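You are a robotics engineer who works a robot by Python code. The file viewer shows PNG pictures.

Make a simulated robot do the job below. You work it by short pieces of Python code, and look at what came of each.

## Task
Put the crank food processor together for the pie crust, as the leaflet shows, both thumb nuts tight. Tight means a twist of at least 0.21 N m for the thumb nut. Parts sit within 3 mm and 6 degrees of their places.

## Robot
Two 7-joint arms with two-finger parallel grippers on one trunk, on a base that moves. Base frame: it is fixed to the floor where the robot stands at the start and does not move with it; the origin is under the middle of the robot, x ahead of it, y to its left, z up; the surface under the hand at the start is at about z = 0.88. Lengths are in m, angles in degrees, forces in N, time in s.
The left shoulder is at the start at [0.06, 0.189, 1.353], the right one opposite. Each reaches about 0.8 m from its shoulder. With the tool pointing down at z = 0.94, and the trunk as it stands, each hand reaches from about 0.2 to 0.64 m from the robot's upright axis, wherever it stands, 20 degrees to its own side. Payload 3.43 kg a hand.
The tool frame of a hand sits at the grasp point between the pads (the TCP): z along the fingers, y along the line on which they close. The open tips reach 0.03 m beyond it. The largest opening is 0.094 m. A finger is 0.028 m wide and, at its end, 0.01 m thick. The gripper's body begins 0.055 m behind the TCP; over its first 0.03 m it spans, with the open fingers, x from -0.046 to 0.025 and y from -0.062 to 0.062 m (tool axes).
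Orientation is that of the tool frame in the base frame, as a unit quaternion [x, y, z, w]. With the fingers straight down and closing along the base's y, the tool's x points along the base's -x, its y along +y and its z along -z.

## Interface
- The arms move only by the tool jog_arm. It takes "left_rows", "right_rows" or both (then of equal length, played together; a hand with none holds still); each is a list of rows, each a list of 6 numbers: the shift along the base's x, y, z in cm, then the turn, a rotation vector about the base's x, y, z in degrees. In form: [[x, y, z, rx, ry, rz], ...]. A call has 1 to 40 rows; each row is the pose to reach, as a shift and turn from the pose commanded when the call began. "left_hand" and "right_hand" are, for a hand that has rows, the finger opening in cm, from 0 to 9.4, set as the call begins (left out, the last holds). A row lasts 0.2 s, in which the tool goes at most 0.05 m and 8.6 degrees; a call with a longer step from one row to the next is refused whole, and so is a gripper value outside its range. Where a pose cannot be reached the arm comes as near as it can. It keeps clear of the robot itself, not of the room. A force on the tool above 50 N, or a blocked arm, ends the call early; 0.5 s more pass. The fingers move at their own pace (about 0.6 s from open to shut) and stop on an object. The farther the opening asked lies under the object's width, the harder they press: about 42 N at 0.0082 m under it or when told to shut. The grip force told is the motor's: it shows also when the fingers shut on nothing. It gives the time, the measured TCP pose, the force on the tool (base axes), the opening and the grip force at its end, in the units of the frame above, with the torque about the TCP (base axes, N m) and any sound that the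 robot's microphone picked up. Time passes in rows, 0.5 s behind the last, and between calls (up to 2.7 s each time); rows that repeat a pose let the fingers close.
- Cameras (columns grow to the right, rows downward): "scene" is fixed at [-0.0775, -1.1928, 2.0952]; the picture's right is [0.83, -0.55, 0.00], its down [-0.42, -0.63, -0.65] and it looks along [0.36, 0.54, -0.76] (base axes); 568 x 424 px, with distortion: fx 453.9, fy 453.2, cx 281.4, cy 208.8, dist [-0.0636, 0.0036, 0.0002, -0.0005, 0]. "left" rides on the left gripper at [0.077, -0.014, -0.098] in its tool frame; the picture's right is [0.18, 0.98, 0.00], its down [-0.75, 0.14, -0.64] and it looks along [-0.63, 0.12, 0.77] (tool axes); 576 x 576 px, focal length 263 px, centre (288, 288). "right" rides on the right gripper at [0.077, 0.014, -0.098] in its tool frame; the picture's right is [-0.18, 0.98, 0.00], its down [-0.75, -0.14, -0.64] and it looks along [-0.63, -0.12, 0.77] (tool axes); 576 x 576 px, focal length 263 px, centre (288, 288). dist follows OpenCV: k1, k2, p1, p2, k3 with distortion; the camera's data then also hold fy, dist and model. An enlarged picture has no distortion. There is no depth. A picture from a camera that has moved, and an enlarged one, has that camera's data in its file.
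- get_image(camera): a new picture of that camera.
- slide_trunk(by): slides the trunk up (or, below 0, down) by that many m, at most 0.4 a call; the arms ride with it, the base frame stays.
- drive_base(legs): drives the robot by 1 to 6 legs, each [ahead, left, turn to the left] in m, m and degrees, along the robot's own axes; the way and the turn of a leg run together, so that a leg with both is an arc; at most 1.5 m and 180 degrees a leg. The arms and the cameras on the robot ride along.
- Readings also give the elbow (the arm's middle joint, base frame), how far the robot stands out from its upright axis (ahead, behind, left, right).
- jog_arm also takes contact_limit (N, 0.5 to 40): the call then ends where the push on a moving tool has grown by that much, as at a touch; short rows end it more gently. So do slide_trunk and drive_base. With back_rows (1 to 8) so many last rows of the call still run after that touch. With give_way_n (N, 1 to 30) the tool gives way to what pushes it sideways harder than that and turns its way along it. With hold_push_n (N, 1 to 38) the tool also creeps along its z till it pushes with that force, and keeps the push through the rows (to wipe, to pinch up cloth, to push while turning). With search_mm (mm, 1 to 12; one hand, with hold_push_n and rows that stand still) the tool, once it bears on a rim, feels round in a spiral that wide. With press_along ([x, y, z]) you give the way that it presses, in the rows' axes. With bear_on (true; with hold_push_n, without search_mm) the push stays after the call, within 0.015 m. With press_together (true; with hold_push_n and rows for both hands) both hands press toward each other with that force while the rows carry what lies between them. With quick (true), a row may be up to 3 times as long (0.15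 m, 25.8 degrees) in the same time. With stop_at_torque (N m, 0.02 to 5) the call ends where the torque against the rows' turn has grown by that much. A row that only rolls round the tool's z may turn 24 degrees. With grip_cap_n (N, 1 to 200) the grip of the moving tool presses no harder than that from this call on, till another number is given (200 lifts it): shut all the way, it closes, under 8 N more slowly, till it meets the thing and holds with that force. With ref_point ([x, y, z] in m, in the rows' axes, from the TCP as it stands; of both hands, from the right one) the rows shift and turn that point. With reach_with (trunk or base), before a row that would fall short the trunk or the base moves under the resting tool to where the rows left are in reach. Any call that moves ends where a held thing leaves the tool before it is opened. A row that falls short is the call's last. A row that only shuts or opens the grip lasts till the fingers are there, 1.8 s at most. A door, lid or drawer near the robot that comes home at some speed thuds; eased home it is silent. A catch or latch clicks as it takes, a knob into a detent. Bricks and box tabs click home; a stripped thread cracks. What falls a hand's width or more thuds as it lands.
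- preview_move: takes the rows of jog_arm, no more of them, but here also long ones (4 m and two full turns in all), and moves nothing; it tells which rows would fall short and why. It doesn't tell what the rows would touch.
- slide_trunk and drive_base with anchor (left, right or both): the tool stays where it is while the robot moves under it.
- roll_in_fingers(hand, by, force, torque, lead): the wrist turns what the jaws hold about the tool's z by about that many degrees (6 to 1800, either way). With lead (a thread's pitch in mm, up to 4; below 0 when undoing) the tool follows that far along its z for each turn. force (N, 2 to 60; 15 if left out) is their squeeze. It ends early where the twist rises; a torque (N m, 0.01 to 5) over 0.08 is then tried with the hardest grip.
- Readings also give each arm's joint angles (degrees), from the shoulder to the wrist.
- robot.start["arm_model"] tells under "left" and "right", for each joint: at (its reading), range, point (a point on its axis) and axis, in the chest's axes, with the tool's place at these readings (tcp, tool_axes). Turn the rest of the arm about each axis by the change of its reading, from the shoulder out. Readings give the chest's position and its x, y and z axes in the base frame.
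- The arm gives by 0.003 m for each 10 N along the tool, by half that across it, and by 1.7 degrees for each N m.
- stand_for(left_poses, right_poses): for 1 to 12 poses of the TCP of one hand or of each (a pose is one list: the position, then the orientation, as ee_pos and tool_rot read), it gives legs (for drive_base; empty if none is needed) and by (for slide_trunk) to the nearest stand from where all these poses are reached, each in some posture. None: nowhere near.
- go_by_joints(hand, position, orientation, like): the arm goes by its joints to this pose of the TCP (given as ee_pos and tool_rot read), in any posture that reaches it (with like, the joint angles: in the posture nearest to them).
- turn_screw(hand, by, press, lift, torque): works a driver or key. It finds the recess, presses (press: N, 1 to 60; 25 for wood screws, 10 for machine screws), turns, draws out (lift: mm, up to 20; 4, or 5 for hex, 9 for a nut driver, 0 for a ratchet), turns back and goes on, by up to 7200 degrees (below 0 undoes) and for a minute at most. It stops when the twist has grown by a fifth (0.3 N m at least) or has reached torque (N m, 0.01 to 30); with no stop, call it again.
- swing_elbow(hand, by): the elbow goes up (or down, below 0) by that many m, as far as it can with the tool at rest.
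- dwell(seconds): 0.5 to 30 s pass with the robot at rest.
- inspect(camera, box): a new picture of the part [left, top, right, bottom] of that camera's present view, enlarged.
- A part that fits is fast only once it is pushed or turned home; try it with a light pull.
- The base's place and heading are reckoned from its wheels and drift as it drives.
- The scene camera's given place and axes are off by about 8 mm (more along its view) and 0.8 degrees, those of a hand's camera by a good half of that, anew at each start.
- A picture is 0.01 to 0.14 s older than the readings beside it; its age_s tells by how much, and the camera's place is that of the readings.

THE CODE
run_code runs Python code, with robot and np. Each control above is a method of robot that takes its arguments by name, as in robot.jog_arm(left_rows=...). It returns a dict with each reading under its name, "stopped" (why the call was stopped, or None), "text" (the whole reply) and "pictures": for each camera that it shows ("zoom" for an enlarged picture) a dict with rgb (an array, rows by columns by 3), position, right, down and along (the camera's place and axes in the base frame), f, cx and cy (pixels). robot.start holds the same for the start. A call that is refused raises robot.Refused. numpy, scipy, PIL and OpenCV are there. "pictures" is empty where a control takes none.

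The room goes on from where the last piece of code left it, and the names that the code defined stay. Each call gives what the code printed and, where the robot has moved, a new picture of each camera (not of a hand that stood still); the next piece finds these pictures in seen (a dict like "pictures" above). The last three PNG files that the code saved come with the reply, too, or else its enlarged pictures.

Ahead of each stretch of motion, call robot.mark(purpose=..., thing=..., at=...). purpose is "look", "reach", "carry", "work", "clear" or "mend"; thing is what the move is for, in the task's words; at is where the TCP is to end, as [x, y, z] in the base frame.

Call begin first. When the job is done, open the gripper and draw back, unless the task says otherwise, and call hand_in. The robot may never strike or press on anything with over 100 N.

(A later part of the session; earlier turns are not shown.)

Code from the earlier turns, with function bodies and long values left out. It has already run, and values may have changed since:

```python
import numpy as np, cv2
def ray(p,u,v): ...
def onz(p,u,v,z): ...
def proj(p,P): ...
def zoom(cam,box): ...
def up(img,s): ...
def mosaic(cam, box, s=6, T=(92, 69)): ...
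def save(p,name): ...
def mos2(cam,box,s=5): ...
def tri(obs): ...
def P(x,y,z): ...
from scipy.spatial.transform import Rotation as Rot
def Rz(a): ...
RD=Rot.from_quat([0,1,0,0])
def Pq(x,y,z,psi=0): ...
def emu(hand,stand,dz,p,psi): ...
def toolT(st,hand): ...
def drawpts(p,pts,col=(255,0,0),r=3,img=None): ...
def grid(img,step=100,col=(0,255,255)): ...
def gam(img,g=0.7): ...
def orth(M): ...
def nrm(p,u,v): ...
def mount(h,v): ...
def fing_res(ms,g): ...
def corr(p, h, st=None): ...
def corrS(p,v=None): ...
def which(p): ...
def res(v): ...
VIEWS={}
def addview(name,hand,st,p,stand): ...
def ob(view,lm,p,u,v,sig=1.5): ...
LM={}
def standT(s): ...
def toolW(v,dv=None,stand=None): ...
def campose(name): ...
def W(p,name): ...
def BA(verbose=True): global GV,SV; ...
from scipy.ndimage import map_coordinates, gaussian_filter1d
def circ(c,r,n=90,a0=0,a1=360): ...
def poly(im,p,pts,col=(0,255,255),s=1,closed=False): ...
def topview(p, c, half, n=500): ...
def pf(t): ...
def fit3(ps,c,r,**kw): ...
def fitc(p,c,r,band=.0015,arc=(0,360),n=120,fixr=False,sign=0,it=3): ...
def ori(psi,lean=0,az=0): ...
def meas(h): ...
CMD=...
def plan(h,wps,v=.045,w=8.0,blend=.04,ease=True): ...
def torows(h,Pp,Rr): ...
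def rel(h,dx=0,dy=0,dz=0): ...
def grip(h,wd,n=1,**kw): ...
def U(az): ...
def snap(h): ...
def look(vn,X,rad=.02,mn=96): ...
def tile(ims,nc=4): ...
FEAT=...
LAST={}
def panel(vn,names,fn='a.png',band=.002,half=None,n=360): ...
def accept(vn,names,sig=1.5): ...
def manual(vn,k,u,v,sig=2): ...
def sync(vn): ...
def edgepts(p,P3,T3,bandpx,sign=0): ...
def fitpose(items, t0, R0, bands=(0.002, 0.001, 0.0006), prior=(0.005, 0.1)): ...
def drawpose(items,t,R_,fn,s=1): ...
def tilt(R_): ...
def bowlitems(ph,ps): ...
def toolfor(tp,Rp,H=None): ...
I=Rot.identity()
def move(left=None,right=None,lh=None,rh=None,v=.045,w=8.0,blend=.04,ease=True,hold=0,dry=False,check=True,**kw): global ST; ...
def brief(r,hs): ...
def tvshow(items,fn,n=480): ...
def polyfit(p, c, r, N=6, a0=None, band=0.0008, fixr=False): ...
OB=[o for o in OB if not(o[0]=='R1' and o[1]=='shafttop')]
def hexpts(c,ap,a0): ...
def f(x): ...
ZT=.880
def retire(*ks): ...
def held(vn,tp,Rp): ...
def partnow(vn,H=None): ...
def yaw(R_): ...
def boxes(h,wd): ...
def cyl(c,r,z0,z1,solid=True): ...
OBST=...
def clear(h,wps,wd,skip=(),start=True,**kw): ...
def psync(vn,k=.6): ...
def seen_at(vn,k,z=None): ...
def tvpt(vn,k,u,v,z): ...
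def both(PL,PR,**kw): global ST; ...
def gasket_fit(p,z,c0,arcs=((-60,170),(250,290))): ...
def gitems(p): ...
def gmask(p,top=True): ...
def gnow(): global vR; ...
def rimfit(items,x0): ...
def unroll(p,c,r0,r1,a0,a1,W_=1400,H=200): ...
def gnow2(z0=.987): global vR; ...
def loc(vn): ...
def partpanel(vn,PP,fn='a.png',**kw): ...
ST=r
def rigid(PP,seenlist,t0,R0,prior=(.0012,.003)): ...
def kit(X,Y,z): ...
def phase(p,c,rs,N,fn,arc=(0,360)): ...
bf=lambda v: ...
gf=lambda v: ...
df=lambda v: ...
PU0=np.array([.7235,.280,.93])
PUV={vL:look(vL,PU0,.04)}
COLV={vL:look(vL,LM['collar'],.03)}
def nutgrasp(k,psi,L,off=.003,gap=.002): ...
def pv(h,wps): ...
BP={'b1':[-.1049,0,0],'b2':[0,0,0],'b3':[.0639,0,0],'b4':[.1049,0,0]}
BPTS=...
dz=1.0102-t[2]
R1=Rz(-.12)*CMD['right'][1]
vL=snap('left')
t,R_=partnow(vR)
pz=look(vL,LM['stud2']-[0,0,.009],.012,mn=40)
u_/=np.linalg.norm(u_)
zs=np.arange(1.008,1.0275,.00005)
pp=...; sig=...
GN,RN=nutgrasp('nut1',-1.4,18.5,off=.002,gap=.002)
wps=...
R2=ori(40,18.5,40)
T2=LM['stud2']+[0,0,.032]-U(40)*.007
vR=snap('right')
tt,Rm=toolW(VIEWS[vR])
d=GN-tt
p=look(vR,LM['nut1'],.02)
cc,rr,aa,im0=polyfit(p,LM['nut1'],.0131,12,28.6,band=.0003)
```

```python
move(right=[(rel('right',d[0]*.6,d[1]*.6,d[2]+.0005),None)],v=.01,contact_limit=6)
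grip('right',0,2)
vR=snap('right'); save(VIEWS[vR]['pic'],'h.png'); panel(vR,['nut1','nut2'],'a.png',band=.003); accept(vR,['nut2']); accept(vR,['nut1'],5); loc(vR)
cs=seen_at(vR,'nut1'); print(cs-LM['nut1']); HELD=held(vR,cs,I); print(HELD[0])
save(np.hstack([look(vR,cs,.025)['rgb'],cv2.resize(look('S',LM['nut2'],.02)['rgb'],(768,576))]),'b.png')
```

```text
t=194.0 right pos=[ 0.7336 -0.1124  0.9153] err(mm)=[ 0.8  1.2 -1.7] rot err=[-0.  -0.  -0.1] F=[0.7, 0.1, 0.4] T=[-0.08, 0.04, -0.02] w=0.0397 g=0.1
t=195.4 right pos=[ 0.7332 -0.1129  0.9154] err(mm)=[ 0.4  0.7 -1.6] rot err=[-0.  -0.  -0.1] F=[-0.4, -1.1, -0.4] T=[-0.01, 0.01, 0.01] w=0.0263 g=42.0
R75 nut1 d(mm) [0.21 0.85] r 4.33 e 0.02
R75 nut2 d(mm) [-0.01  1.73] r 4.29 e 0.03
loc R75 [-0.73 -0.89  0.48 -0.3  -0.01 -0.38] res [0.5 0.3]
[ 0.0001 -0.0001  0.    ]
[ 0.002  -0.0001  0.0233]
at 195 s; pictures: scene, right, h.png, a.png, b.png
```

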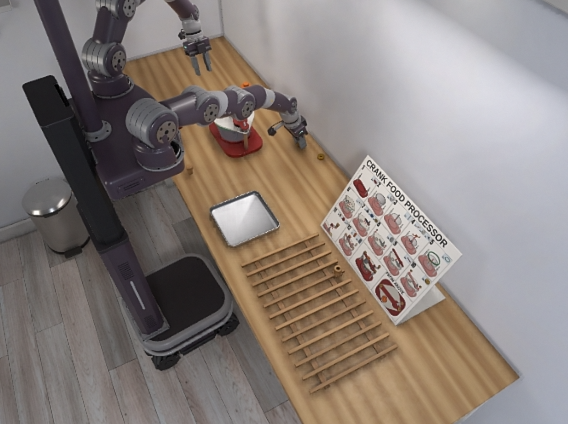

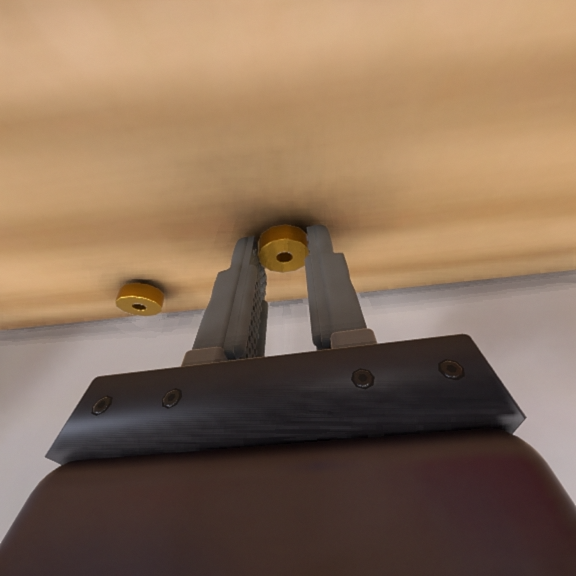

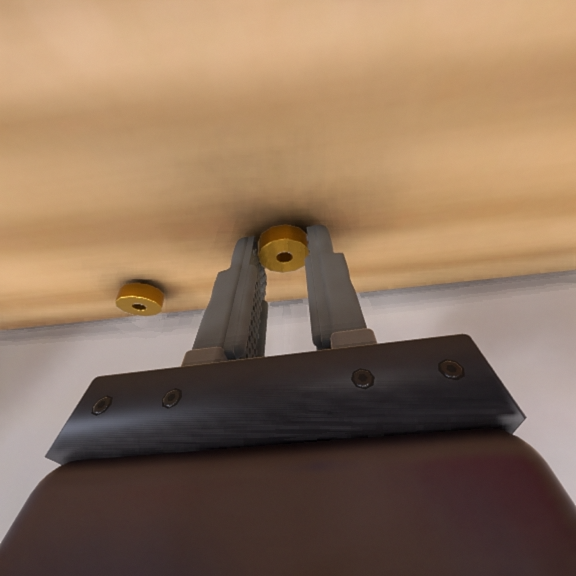

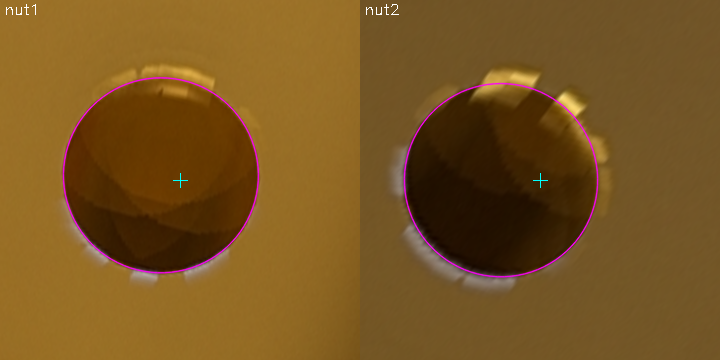

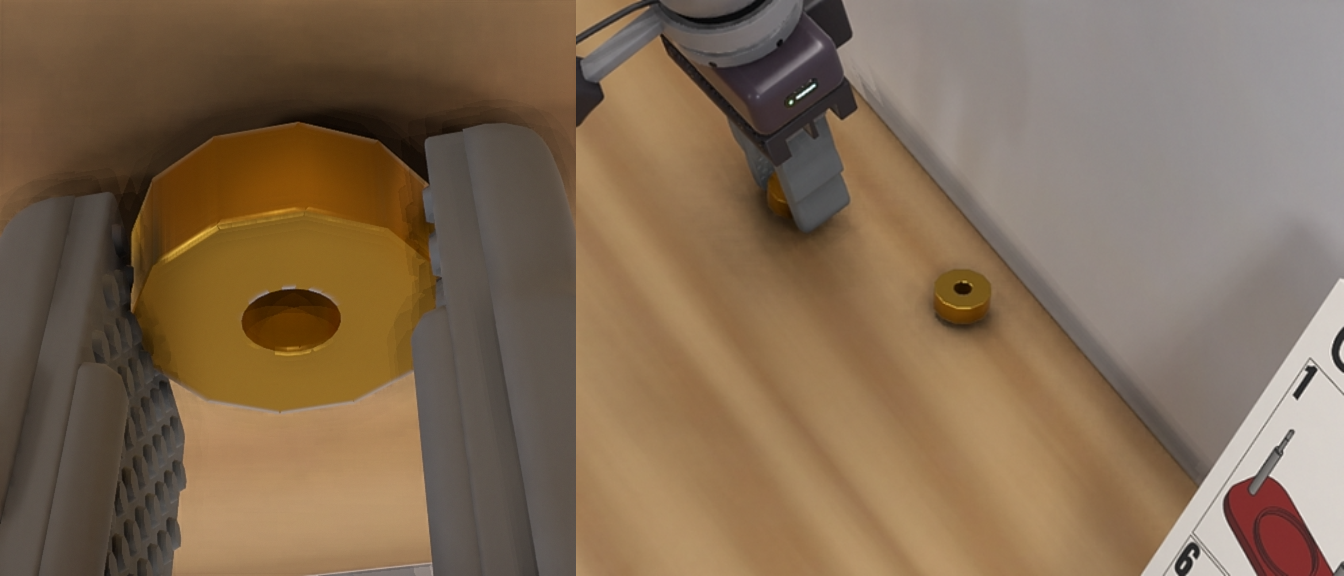

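```python
retire('nut1'); NZ=LM['nut1'][2]-ZT; LM.pop('nut1')
tp,Rt=toolfor(LM['stud2']+[0,0,.02+NZ],Rz(38)); print(tp)
robot.mark(purpose='carry',thing='first thumb nut',at=[float(tp[0]),float(tp[1]),float(tp[2]-.023)])
wps=[(rel('right',-.01,0,.17),None,.07),(tp+[0,0,.02],Rt,.02),(tp,Rt)]
clear('right',wps,.027)
move(right=wps)
vR=snap('right'); vL=snap('left'); save(np.hstack([VIEWS[vL]['pic']['rgb'],VIEWS[vR]['pic']['rgb']]),'h.png')
t,R_=partnow(vR); LM['_n']=t; FEAT['_n']=.0043
panel(vR,['_n','stud2','crankhex','crankpin'],'a.png',band=.003)
panel(vL,['_n','stud2','tube','crankhex'],'b.png',band=.004)
```

```text
[0.5557 0.178  1.0831]
clearance {'post2': (25, 'f1', 0.98)}
t=198.5 right pos=[0.5549 0.178  1.0819] err(mm)=[-0.9  0.  -1.2] rot err=[0. 0. 0.] F=[-1.3, -0.7, -0.2] T=[0.03, 0.01, 0.01] w=0.0263 g=41.2
R76 _n d(mm) [-0.06 -0.03] r 4.34 e 0.02
R76 stud2 d(mm) [1.8  0.48] r 2.95 e 0.02
R76 crankhex d(mm) [ 1.97 -0.08] r 12.24 e 0.06
R76 crankpin d(mm) [2.51 0.2 ] r 2.65 e 0.06
L77 _n d(mm) [0.02 3.86] r 4.36 e 0.14
L77 stud2 d(mm) [0.41 0.82] r 3.01 e 0.04
L77 tube d(mm) [0.09 0.64] r 20.94 e 0.06
L77 crankhex d(mm) [0.32 0.85] r 12.22 e 0.05
at 198 s; pictures: scene, right, h.png, a.png, b.png
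```

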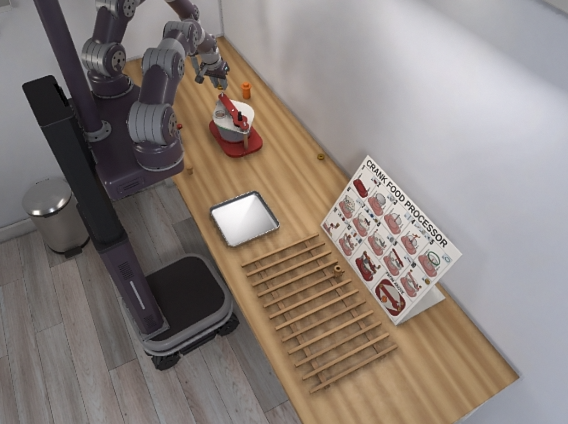

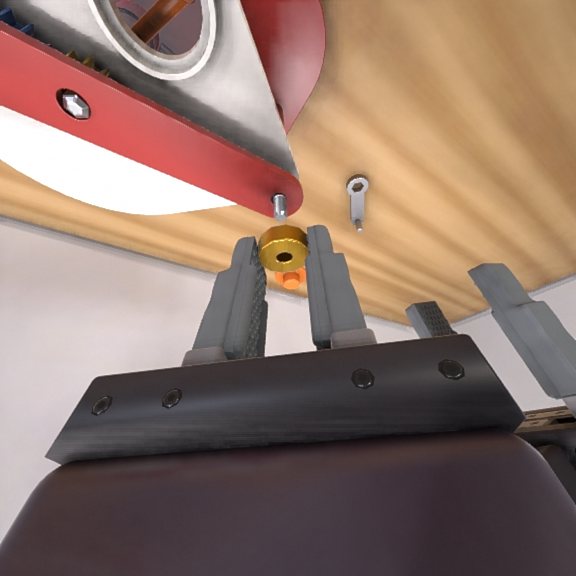

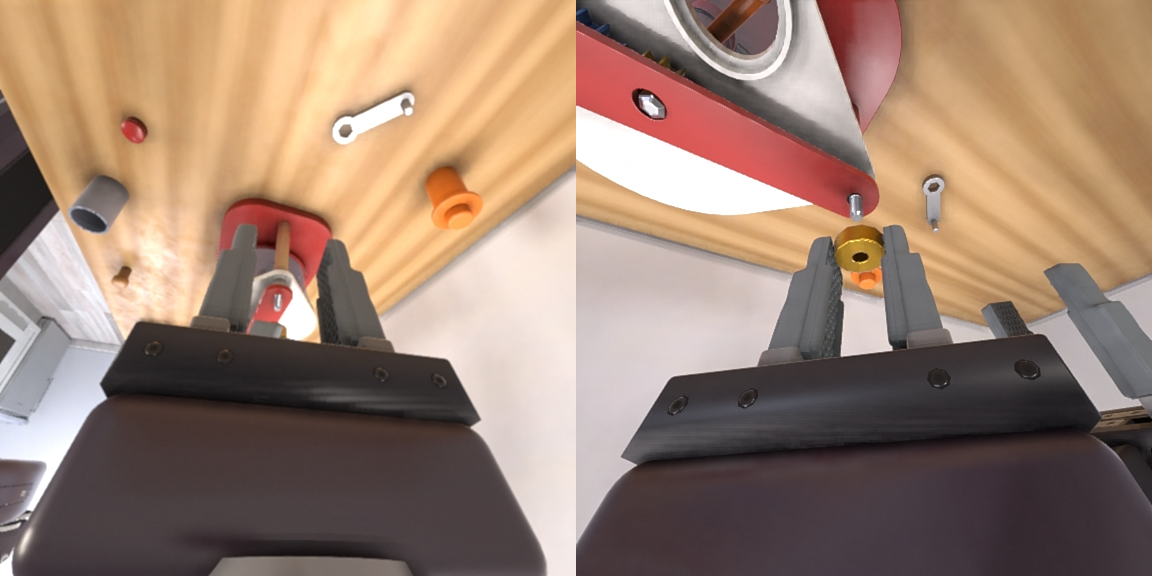

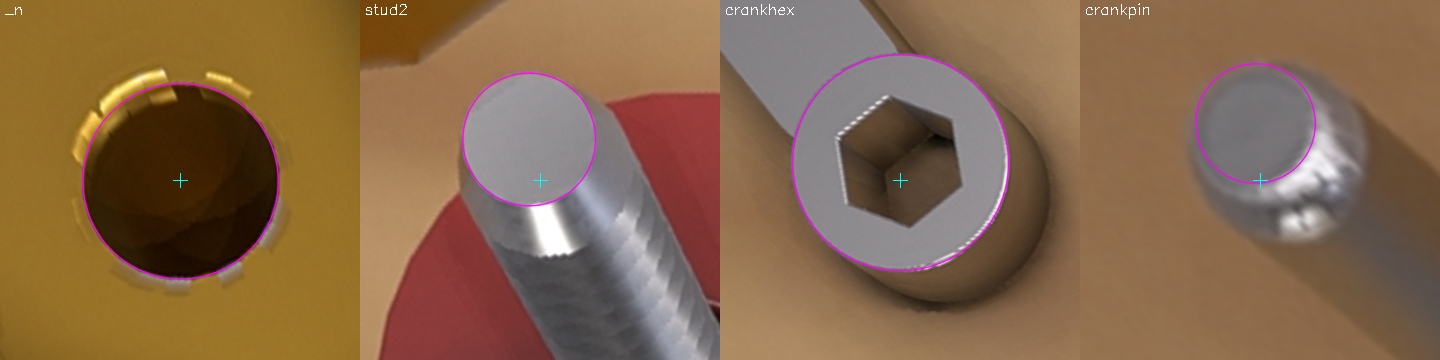

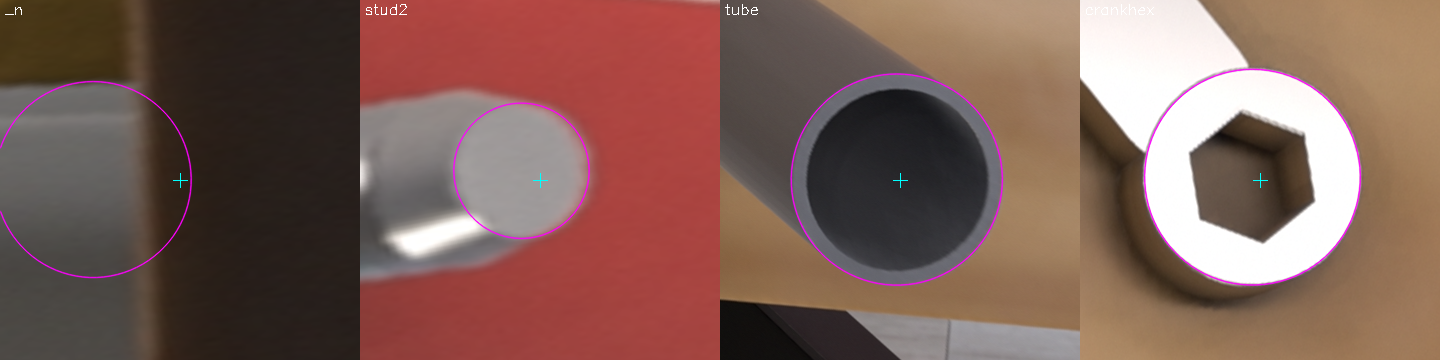

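```python
accept(vR,['stud2','crankhex','crankpin']); loc(vR); accept(vL,['stud2','tube','crankhex']); loc(vL)
PUV[vR]=look(vR,PU0,.04); COLV[vR]=look(vR,LM['collar'],.03)
t,R_=partnow(vR); d=LM['stud2']-t; print(d,tilt(R_))
move(right=[(rel('right',d[0]*.7,d[1]*.7,d[2]+NZ+.003),None)],v=.008)
vR=snap('right'); vL=snap('left')
panel(vR,['crankhex','crankpin','stud2'],'a.png',band=.003); accept(vR,['crankhex','crankpin']); loc(vR)
t,R_=partnow(vR); print((t-LM['stud2'])*1000,tilt(R_)); LM['_n']=t
panel(vL,['_n','stud2','tube','crankhex'],'b.png',band=.003)
save(np.hstack([look(vR,t-[0,0,.012],.025)['rgb'],look(vL,t-[0,0,.012],.025)['rgb']]),'c.png')
```

```text
loc R76 [-1.49 -0.25 -0.31  0.77  1.09  1.35] res [0.8 0.8 1.1]
loc L77 [-0.32 -0.77 -0.07 -0.31 -0.29 -0.01] res [0.4 0.3 0.2]
[ 0.0015 -0.     -0.0314] [ 0.13 -0.03]
t=199.8 right pos=[0.5567 0.1779 1.068 ] err(mm)=[-0.1 -0.1  0.5] rot err=[-0.1  0.  -0.1] F=[0.0, 0.8, -0.9] T=[0.03, 0.02, 0.03] w=0.0263 g=41.7
R78 crankhex d(mm) [1.65 1.38] r 12.32 e 0.06
R78 crankpin d(mm) [ 0.24 -2.73] r 2.44 e 0.11
R78 stud2 d(mm) [0.69 0.78] r 6.42 e 0.1
loc R78 [-0.85 -0.05  0.11  0.16  0.09  0.89] res [4.1 5.6]
[ 0.3208  0.3768 17.7705] [ 0.02 -0.  ]
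L79 _n d(mm) [ 1.66 -2.5 ] r 4.23 e 0.12
L79 stud2 d(mm) [1.08 2.78] r 2.81 e 0.07
L79 tube d(mm) [0.03 0.77] r 20.94 e 0.06
L79 crankhex d(mm) [0.29 1.  ] r 12.22 e 0.05
at 200 s; pictures: scene, right, a.png, b.png, c.png
```

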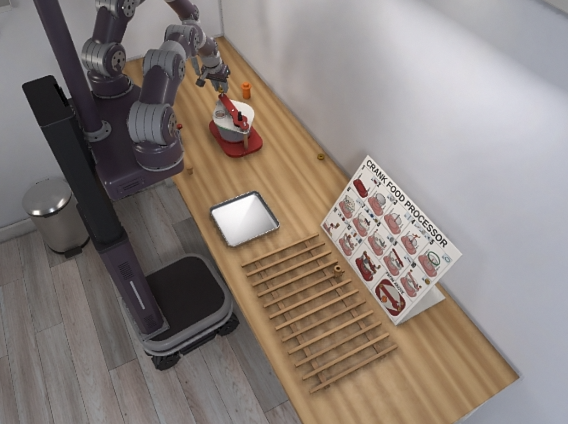

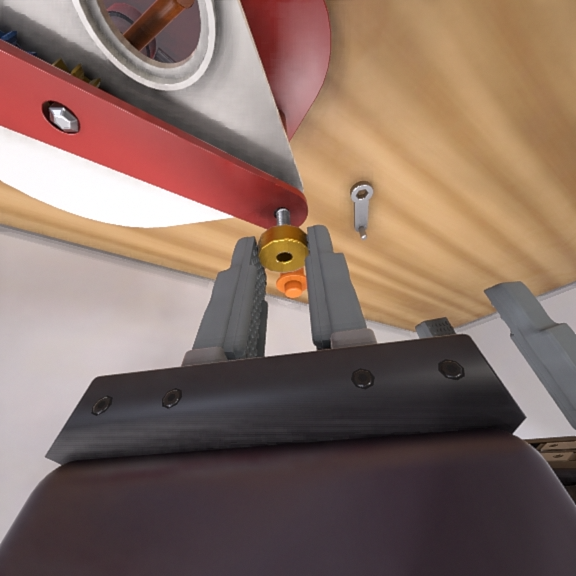

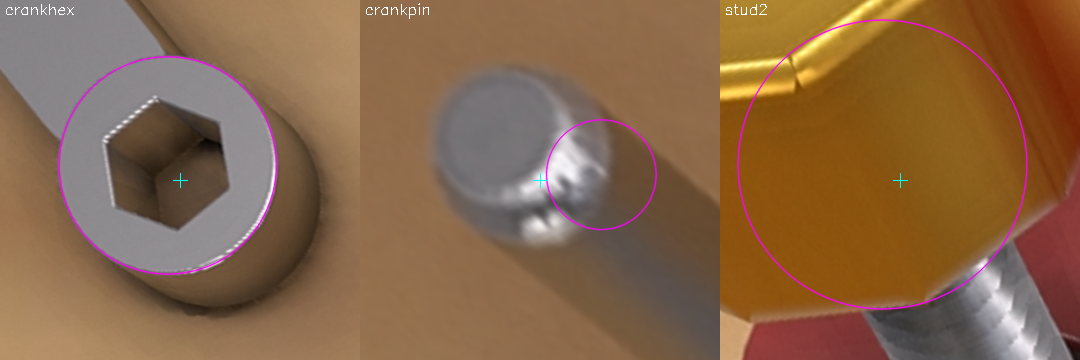

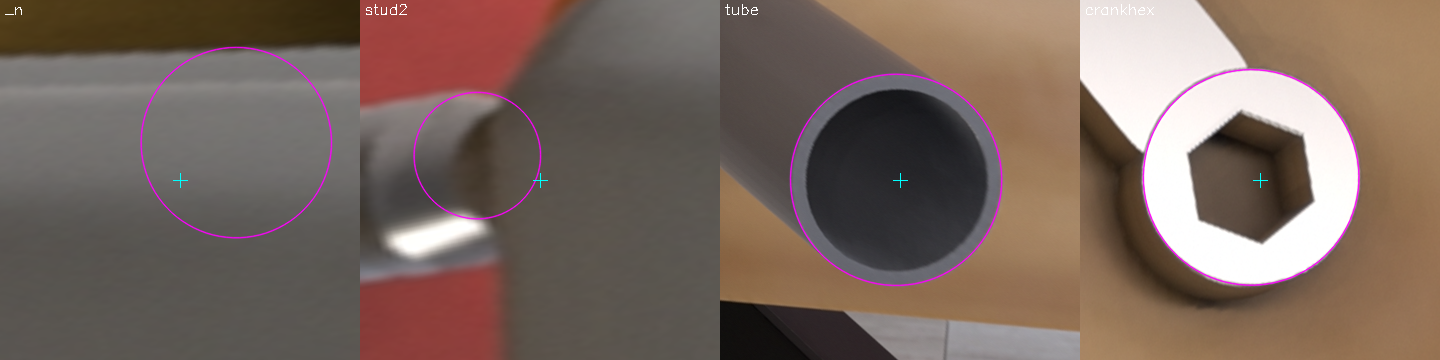

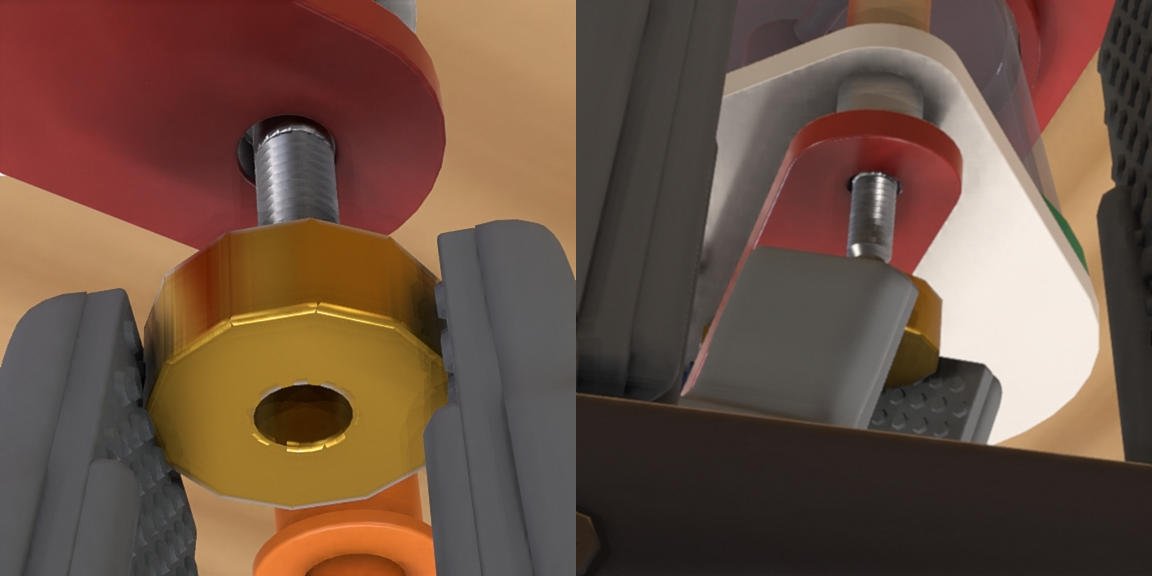

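```python
OB[:]=[o for o in OB if not(o[0]==vR and o[1]=='crankpin')]; manual(vR,'crankpin',500,132,2)
p76=W(VIEWS['R76']['pic'],'R76'); cb,rb,eb=fitc(p76,kit(0,0,1.010),.0064,band=.001); print(cb,rb,eb)
p78=W(VIEWS[vR]['pic'],vR); cb2,rb,eb=fitc(p78,cb,.0064,band=.0015); print(cb2,rb,eb)
LM['bc']=cb; FEAT['bc']=.0064; u,v=proj(p78,cb2)[0]; ob(vR,'bc',p78,u,v,.3); loc(vR)
t,R_=partnow(vR); print((t-LM['stud2'])*1000,tilt(R_))
pz=look(vR,LM['stud2']-[0,0,.008],.012); im=pz['rgb'].copy()
for z in (1.010,1.015,1.02): poly(im,pz,circ([*LM['stud2'][:2],z],.004),(0,255,255))
save(im,'a.png')
```

```text
[0.5517 0.0763 1.01  ] 0.006314853080965946 1.0333809820729529e-05
[0.5525 0.0767 1.01  ] 0.006376266037598726 3.0341789329922306e-05
loc R78 [-1.08 -0.72 -0.64 -0.62  0.64  0.21] res [0.1 0.6 0.1]
[ 0.0785 -0.3184 17.0218] [0.05 0.04]
at 200 s; pictures: a.png
```

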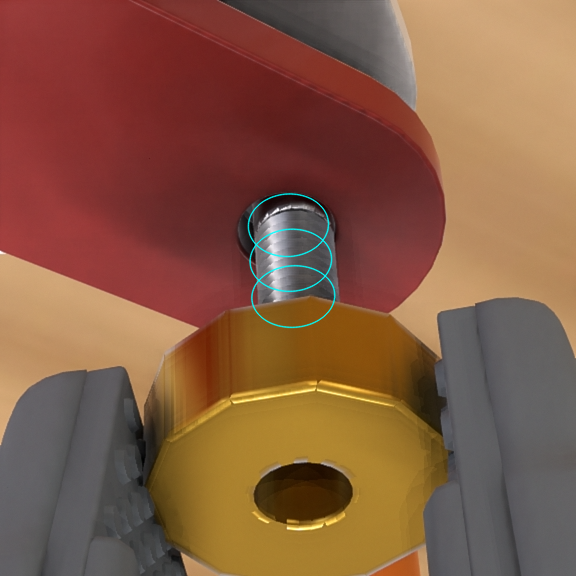

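```python
dl=U(127)*.00065
move(right=[(rel('right',dl[0],dl[1],-.002),None,.0005),(rel('right',dl[0],dl[1],-.012),None)],v=.0015,contact_limit=4,ease=False)
vR=snap('right'); vL=snap('left')
panel(vR,['crankhex','bc'],'a.png',band=.003); accept(vR,['crankhex','bc']); loc(vR)
t,R_=partnow(vR); print((t-LM['stud2'])*1000,tilt(R_))
save(np.hstack([look(vR,t-[0,0,.012],.025)['rgb'],look(vL,t-[0,0,.012],.025)['rgb']]),'c.png')
```

```text
t=202.0 right pos=[0.5541 0.1791 1.0551] err(mm)=[-2.3  0.6 -0.4] rot err=[-0.1 -0.1  0. ] F=[1.9, -1.9, 0.7] T=[-0.01, -0.05, -0.01] w=0.0263 g=42.1
R80 crankhex d(mm) [0.26 0.48] r 12.29 e 0.05
R80 bc d(mm) [ 0.36 -0.11] r 6.47 e 0.02
loc R80 [-0.04 -0.07 -0.38 -0.16 -0.   -0.13] res [0.2 0.1]
[-0.4351  0.9614  4.8331] [-0.16  0.05]
at 202 s; pictures: scene, right, a.png, c.png
```

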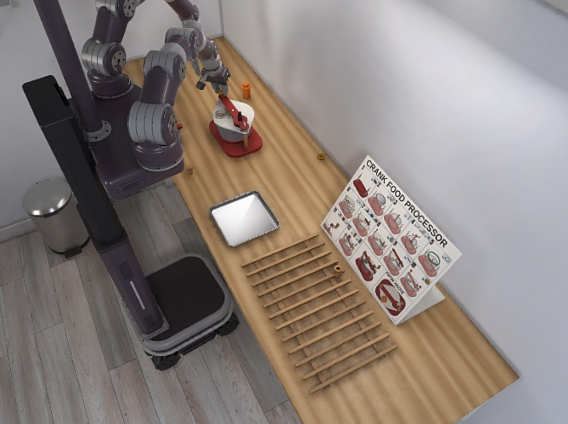

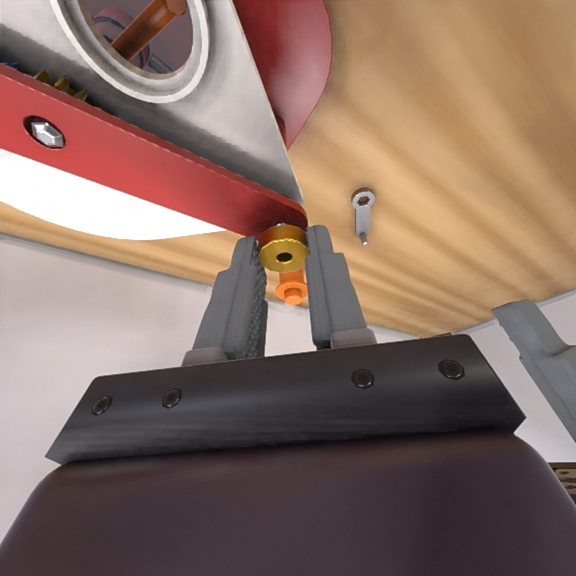

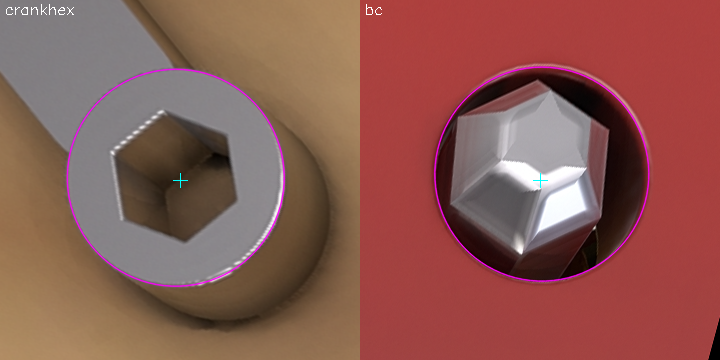

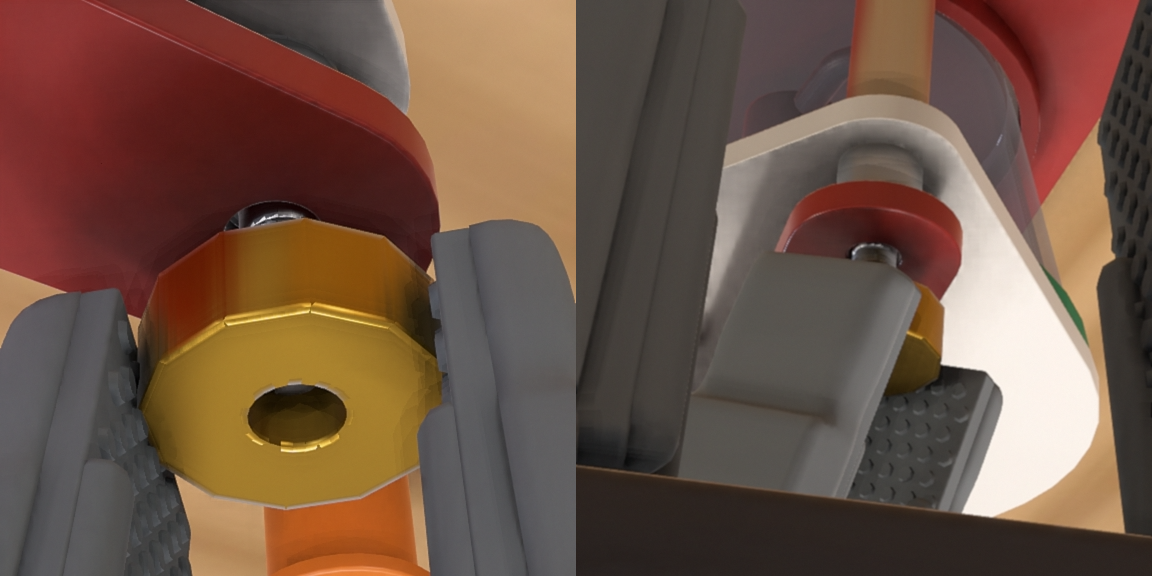

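```python
move(right=[(rel('right',.0002,-.0002,-.0095),None)],v=.0015,contact_limit=4,ease=False)
vR=snap('right'); vL=snap('left')
panel(vR,['crankhex','bc'],'a.png',band=.003); accept(vR,['crankhex','bc']); loc(vR)
t,R_=partnow(vR); print((t-LM['stud2'])*1000,tilt(R_))
save(np.hstack([look(vR,t-[0,0,.008],.025)['rgb'],look(vL,t-[0,0,.008],.025)['rgb']]),'c.png')
```

```text
t=203.1 right pos=[0.557  0.1792 1.0535] err(mm)=[ 0.5  0.7 -0. ] rot err=[-0.1 -0.   0.1] F=[2.8, -0.9, -1.1] T=[-0.02, -0.06, -0.06] w=0.0263 g=42.1
  stopped in row 3 (right hand): the force on the tool changed by as much as was asked; the commanded pose now lies on the row's line, as far along as the tool got
R82 crankhex d(mm) [1.38 0.6 ] r 12.28 e 0.06
R82 bc d(mm) [1.86 0.41] r 6.45 e 0.02
loc R82 [-1.45 -0.61 -0.28  0.52 -0.06 -0.68] res [0.4 0.4]
[0.1856 0.786  1.9299] [-0.04  0.09]
at 203 s; pictures: scene, a.png, c.png
```

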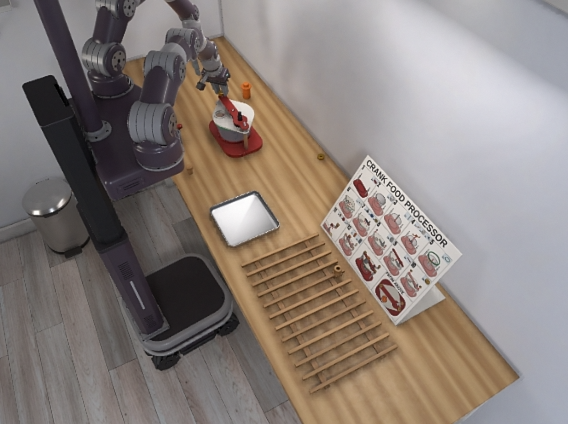

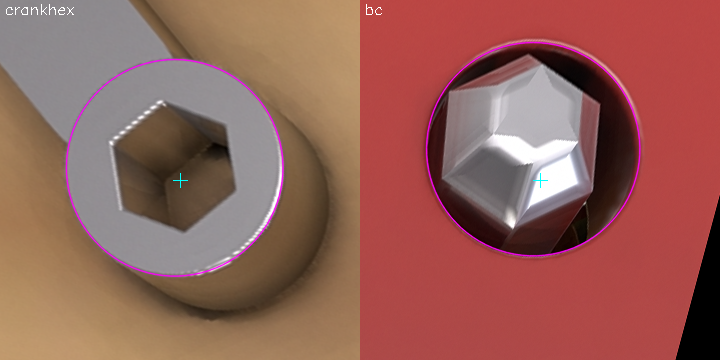

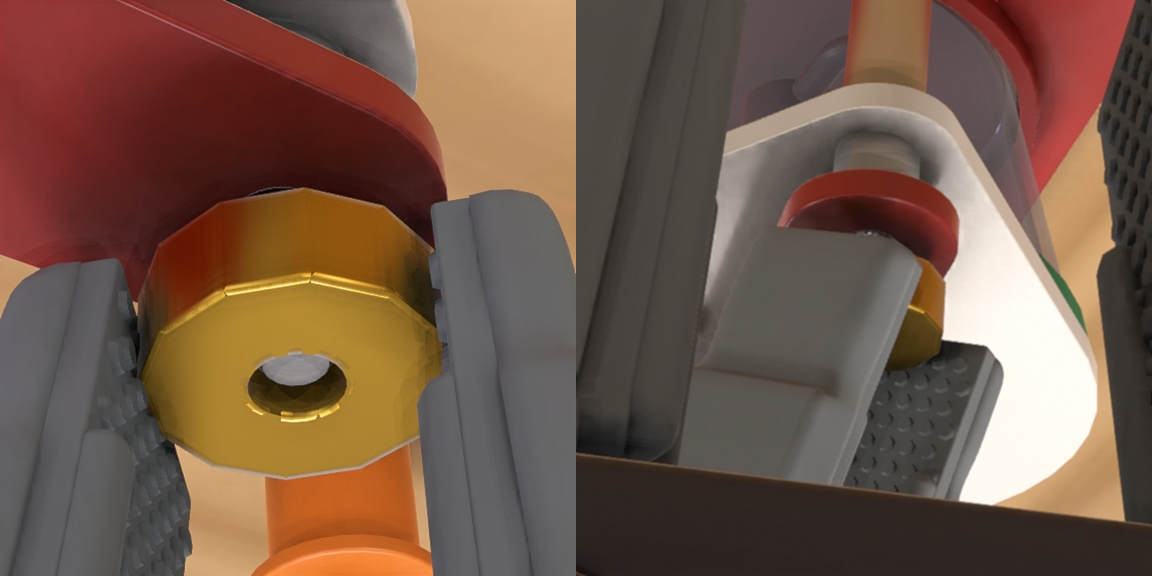

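```python
OBST['nutA']=cyl(LM['stud2'],.014,1.016,1.0295)
for L in (18.5,19.5,20.5,21.5):
    GN,RN=nutgrasp('nut2',-4.7,L,off=.002,gap=.002)
    wR=[(rel('right',-.004,-.004,.035),None,.02),(np.array([.66,.0,1.10]),ori(12,18,12),.08),(GN+[-.02,0.01,.12],RN,.05),(GN+[0,0,.022],RN)]
    print(L,GN,end=' '); move(right=wR+[(GN,RN)],dry=True)
clear('right',wR,.039,skip=('nutA','post2','sp_b'))
HL=np.array([*LM['stud2'][:2],1.0695]); RL=ori(6.3)
PR=plan('right',wR); PL=plan('left',[(HL+[-.004,.02,.022],ori(-10),.015),(HL,RL)])
print(len(PR[0]),len(PL[0]))
```

```text
18.5 [ 0.7567 -0.217   0.9149] 15 rows every row is in reach
19.5 [ 0.7563 -0.2169  0.915 ] 15 rows every row is in reach
20.5 [ 0.7558 -0.2169  0.915 ] 15 rows every row is in reach
21.5 [ 0.7554 -0.2169  0.915 ] 15 rows every row is in reach
clearance {'bridge': (19, 'f2', 0.0), 'wall': (19, 'f2', 0.99)}
14 14
at 203 s; pictures: scene
```

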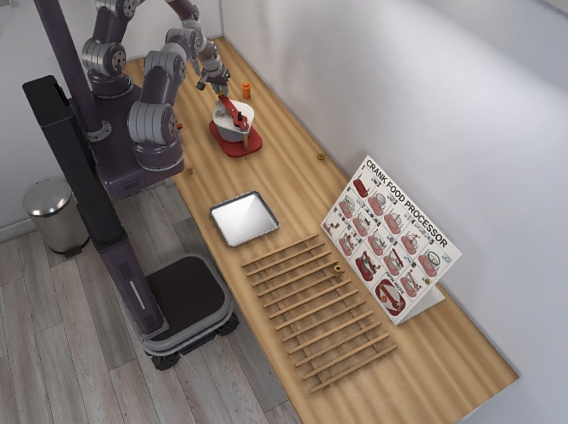

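```python
GN,RN=nutgrasp('nut2',-4.7,19.5,off=.002,gap=.002)
wR=[(rel('right',-.004,-.004,.035),None,.02),(np.array([.66,.0,1.10]),ori(12,18,12),.08),(GN+[-.02,0.01,.12],RN,.05),(GN+[0,0,.022],RN)]
robot.mark(purpose='clear',thing='first thumb nut',at=[float(x) for x in rel('right',dz=.035)])
grip('right',3.9)
robot.mark(purpose='reach',thing='first thumb nut',at=[float(HL[0]),float(HL[1]),1.0515])
BL=np.array([-.001,.002,-.001])
PR=plan('right',wR); PL=plan('left',[(HL-BL+[-.004,.02,.022],ori(-10),.015),(HL-BL,RL)])
both(PL,PR)
vL=snap('left'); vR=snap('right'); save(np.hstack([VIEWS[vL]['pic']['rgb'],VIEWS[vR]['pic']['rgb']]),'h.png')
LM['_n']=np.array([*LM['stud2'][:2],1.029])
panel(vL,['_n','stud2','crankhex','crankpin','bc','tube'],'a.png',band=.003)
save(look(vL,LM['_n'],.025),'b.png')
```

```text
t=204.5 right pos=[0.5564 0.1788 1.0528] err(mm)=[-0.1  0.3 -0.7] rot err=[-0.3  0.1  0.1] F=[0.4, -0.2, 0.2] T=[0.02, 0.01, 0.01] w=0.0392 g=0.1
t=208.3 left pos=[0.56   0.1827 1.0688] err(mm)=[-1.2  3.5 -1.7] rot err=[ 0.3  0.  -0.1] F=[0.0, 0.3, -0.1] T=[0.02, -0.01, -0.01] w=0.0398 g=0.0
 right pos=[ 0.7567 -0.2147  0.9348] err(mm)=[ 0.5  2.2 -2.2] rot err=[ 0.   0.4 -0.1] F=[0.1, -0.5, -0.4] T=[-0.02, 0.0, 0.03] w=0.0392 g=0.1
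L84 _n d(mm) [1.01 1.32] r 4.37 e 0.03
L84 stud2 d(mm) [0.43 1.16] r 3.02 e 0.03
L84 crankhex d(mm) [0.91 1.25] r 12.25 e 0.05
L84 crankpin d(mm) [1.78 1.88] r 2.59 e 0.06
L84 bc d(mm) [0.19 0.02] r 6.48 e 0.06
L84 tube d(mm) [3.13 1.99] r 21.8 e 0.83
at 208 s; pictures: scene, right, left, h.png, a.png, b.png
```

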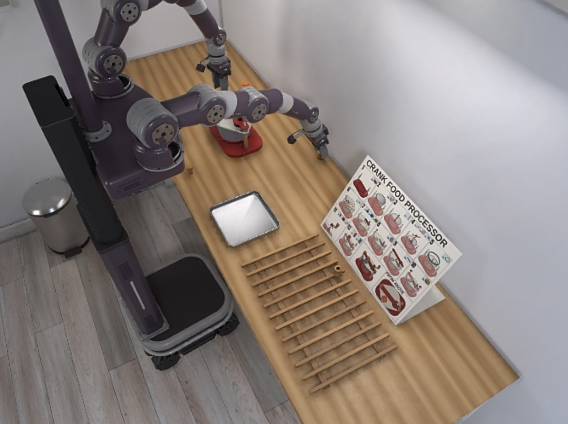

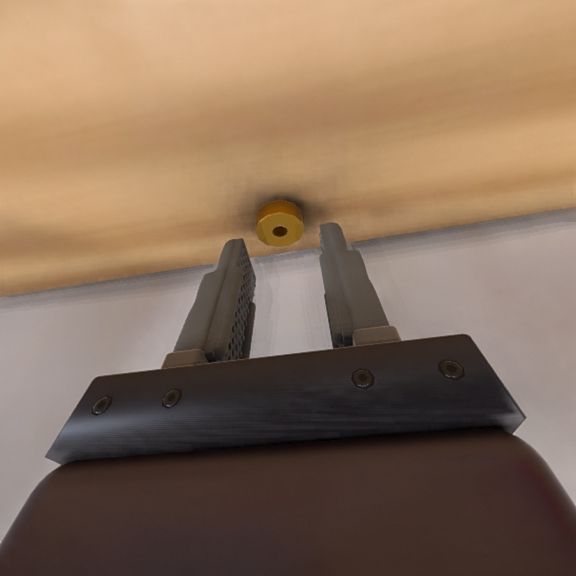

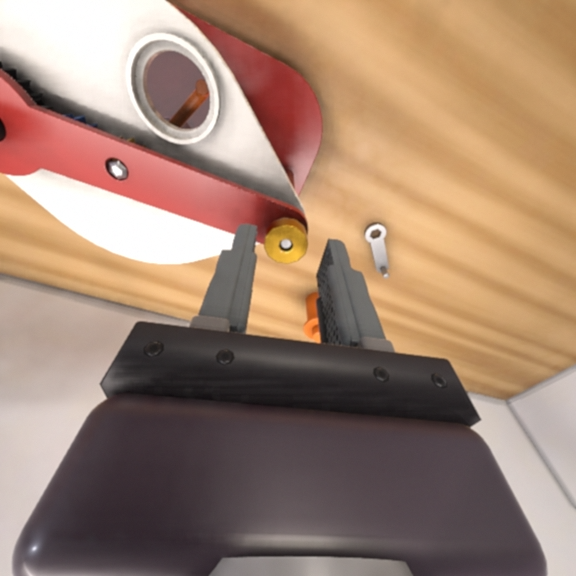

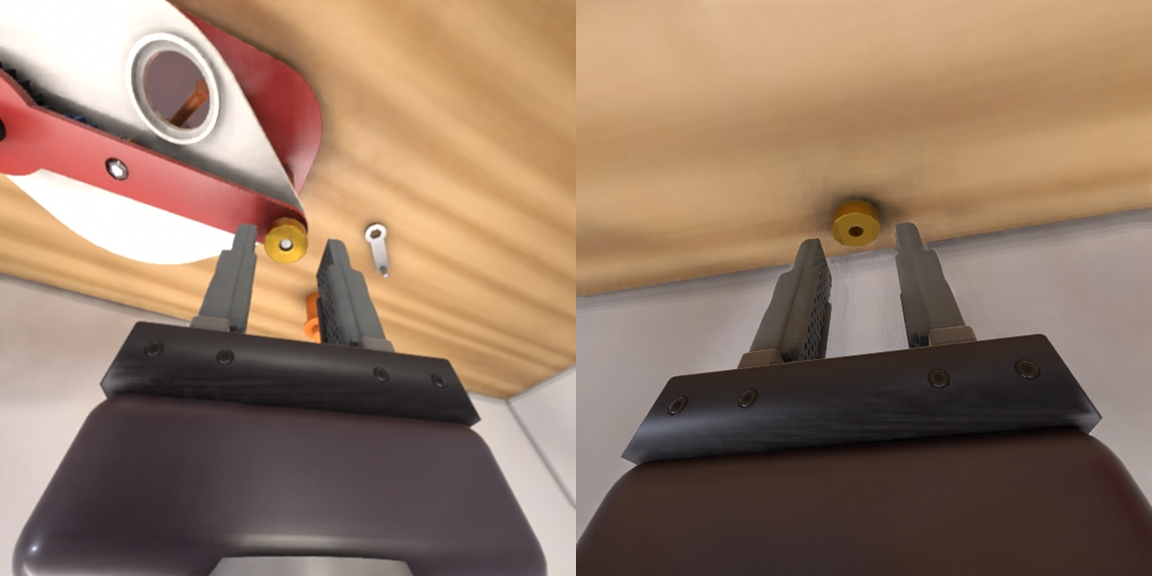

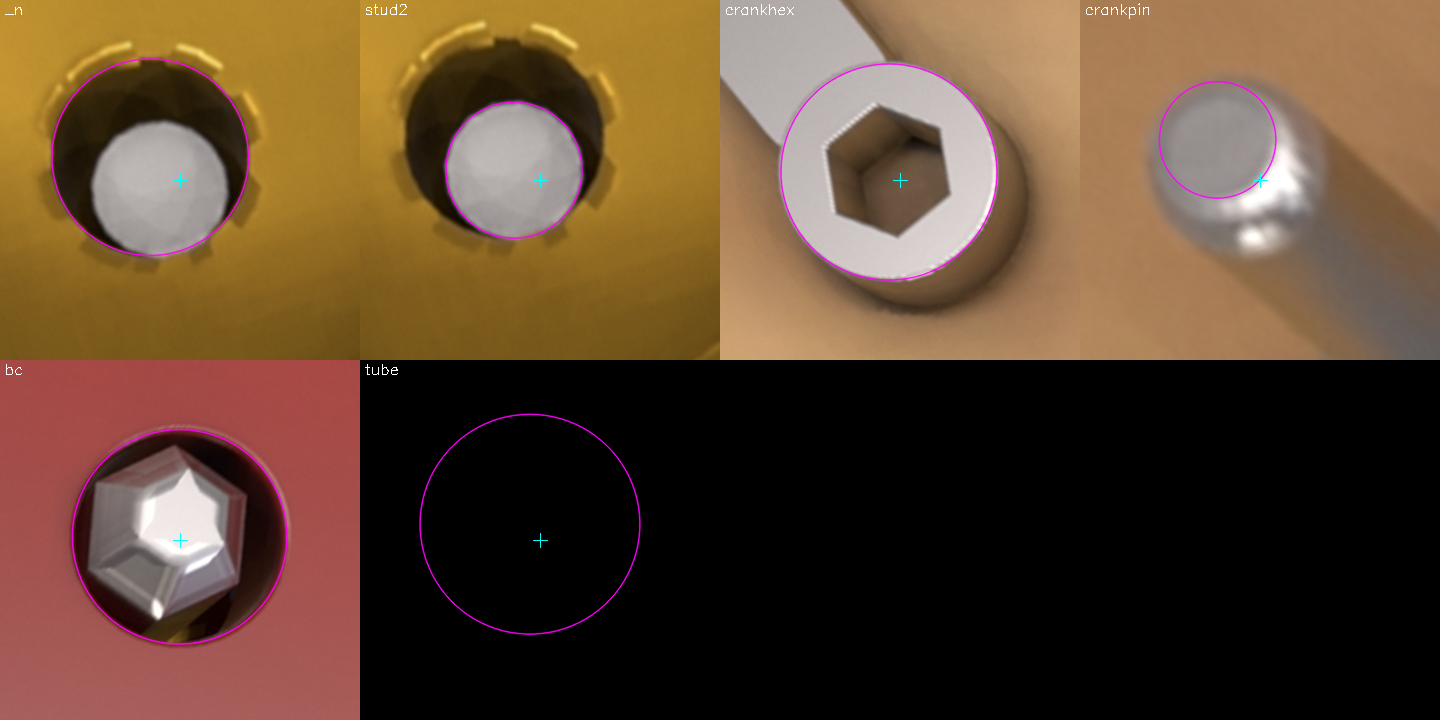

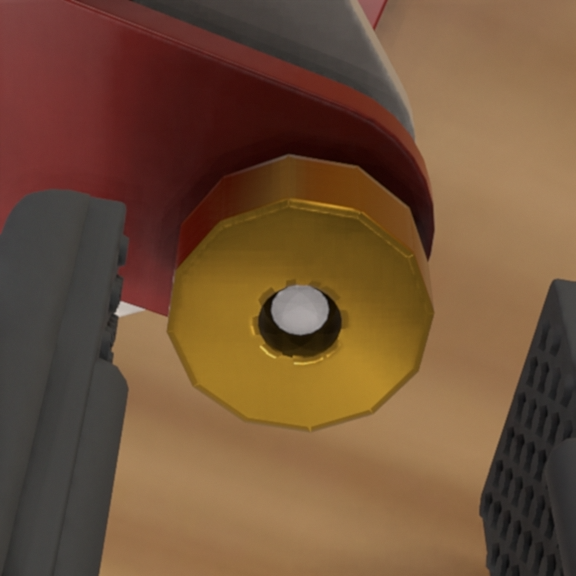

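```python
accept(vL,['stud2','crankhex','crankpin']); accept(vL,['bc'],5); loc(vL); COLV[vL]=look(vL,LM['collar'],.03)
def nuttop(vn,k,S_):
    p,c,tv=LAST[(vn,k)]; u,v=proj(p,c)[0]; o,d=ray(W(p,vn),u,v); s=((S_[:2]-o[:2])@d[:2])/(d[:2]@d[:2]); X=o+s*d; return X[2],np.round((X-S_)[:2]*1000,2)
zt,e=nuttop(vL,'_n',LM['stud2']); print('nut top',zt,e)
cc,rr,aa,im0=polyfit(look(vL,LM['_n'],.02),[*LM['stud2'][:2],zt],.0134,12,band=.0003); print(cc,rr,aa)
tt,Rm=toolW(VIEWS[vL]); G=np.array([*LM['stud2'][:2],zt+.022]); d=G-tt; print(d,tilt(Rot.from_matrix(Rm)*RD.inv()))
robot.mark(purpose='reach',thing='first thumb nut',at=[float(x) for x in G])
move(left=[(rel('left',d[0]*.7,d[1]*.7,d[2]+.0003),None)],v=.008,contact_limit=5)
vL=snap('left'); panel(vL,['stud2','crankhex','crankpin','bc'],'a.png',band=.003); accept(vL,['stud2','crankhex','crankpin']); loc(vL)
tt,Rm=toolW(VIEWS[vL]); print((G-tt)*1000); print(ST['left_joint angles'])
```

```text
loc L84 [ 0.01 -0.81 -0.93 -0.42  1.37  1.49] res [1.1 0.4 1.7 1. ]
nut top 1.0298503301040953 [-0.06  0.19]
[0.56   0.1813 1.0299] 0.013526819303100278 7.248403919926508
[ 0.0006 -0.0016 -0.0158] [ 0.06 -0.3 ]
t=209.5 left pos=[0.5595 0.1817 1.0528] err(mm)=[-2.1  3.6 -2.2] rot err=[ 0.3  0.1 -0.1] F=[0.0, 0.3, -0.2] T=[-0.02, 0.02, -0.01] w=0.0398 g=0.0
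L86 stud2 d(mm) [-1.07  1.83] r 2.98 e 0.02
L86 crankhex d(mm) [-0.44  1.41] r 12.2 e 0.06
L86 crankpin d(mm) [0.06 1.86] r 2.58 e 0.06
L86 bc d(mm) [-0.96  1.55] r 6.42 e 0.04
loc L86 [ 0.66 -1.78  0.36 -0.25  1.1   1.08] res [1.2 0.6 1.4]
[-0.0485  0.6287 -0.7995]
[9.2, 38.2, 37.9, 77.9, -0.6, 25.9, -2.4]
at 210 s; pictures: scene, left, a.png
```

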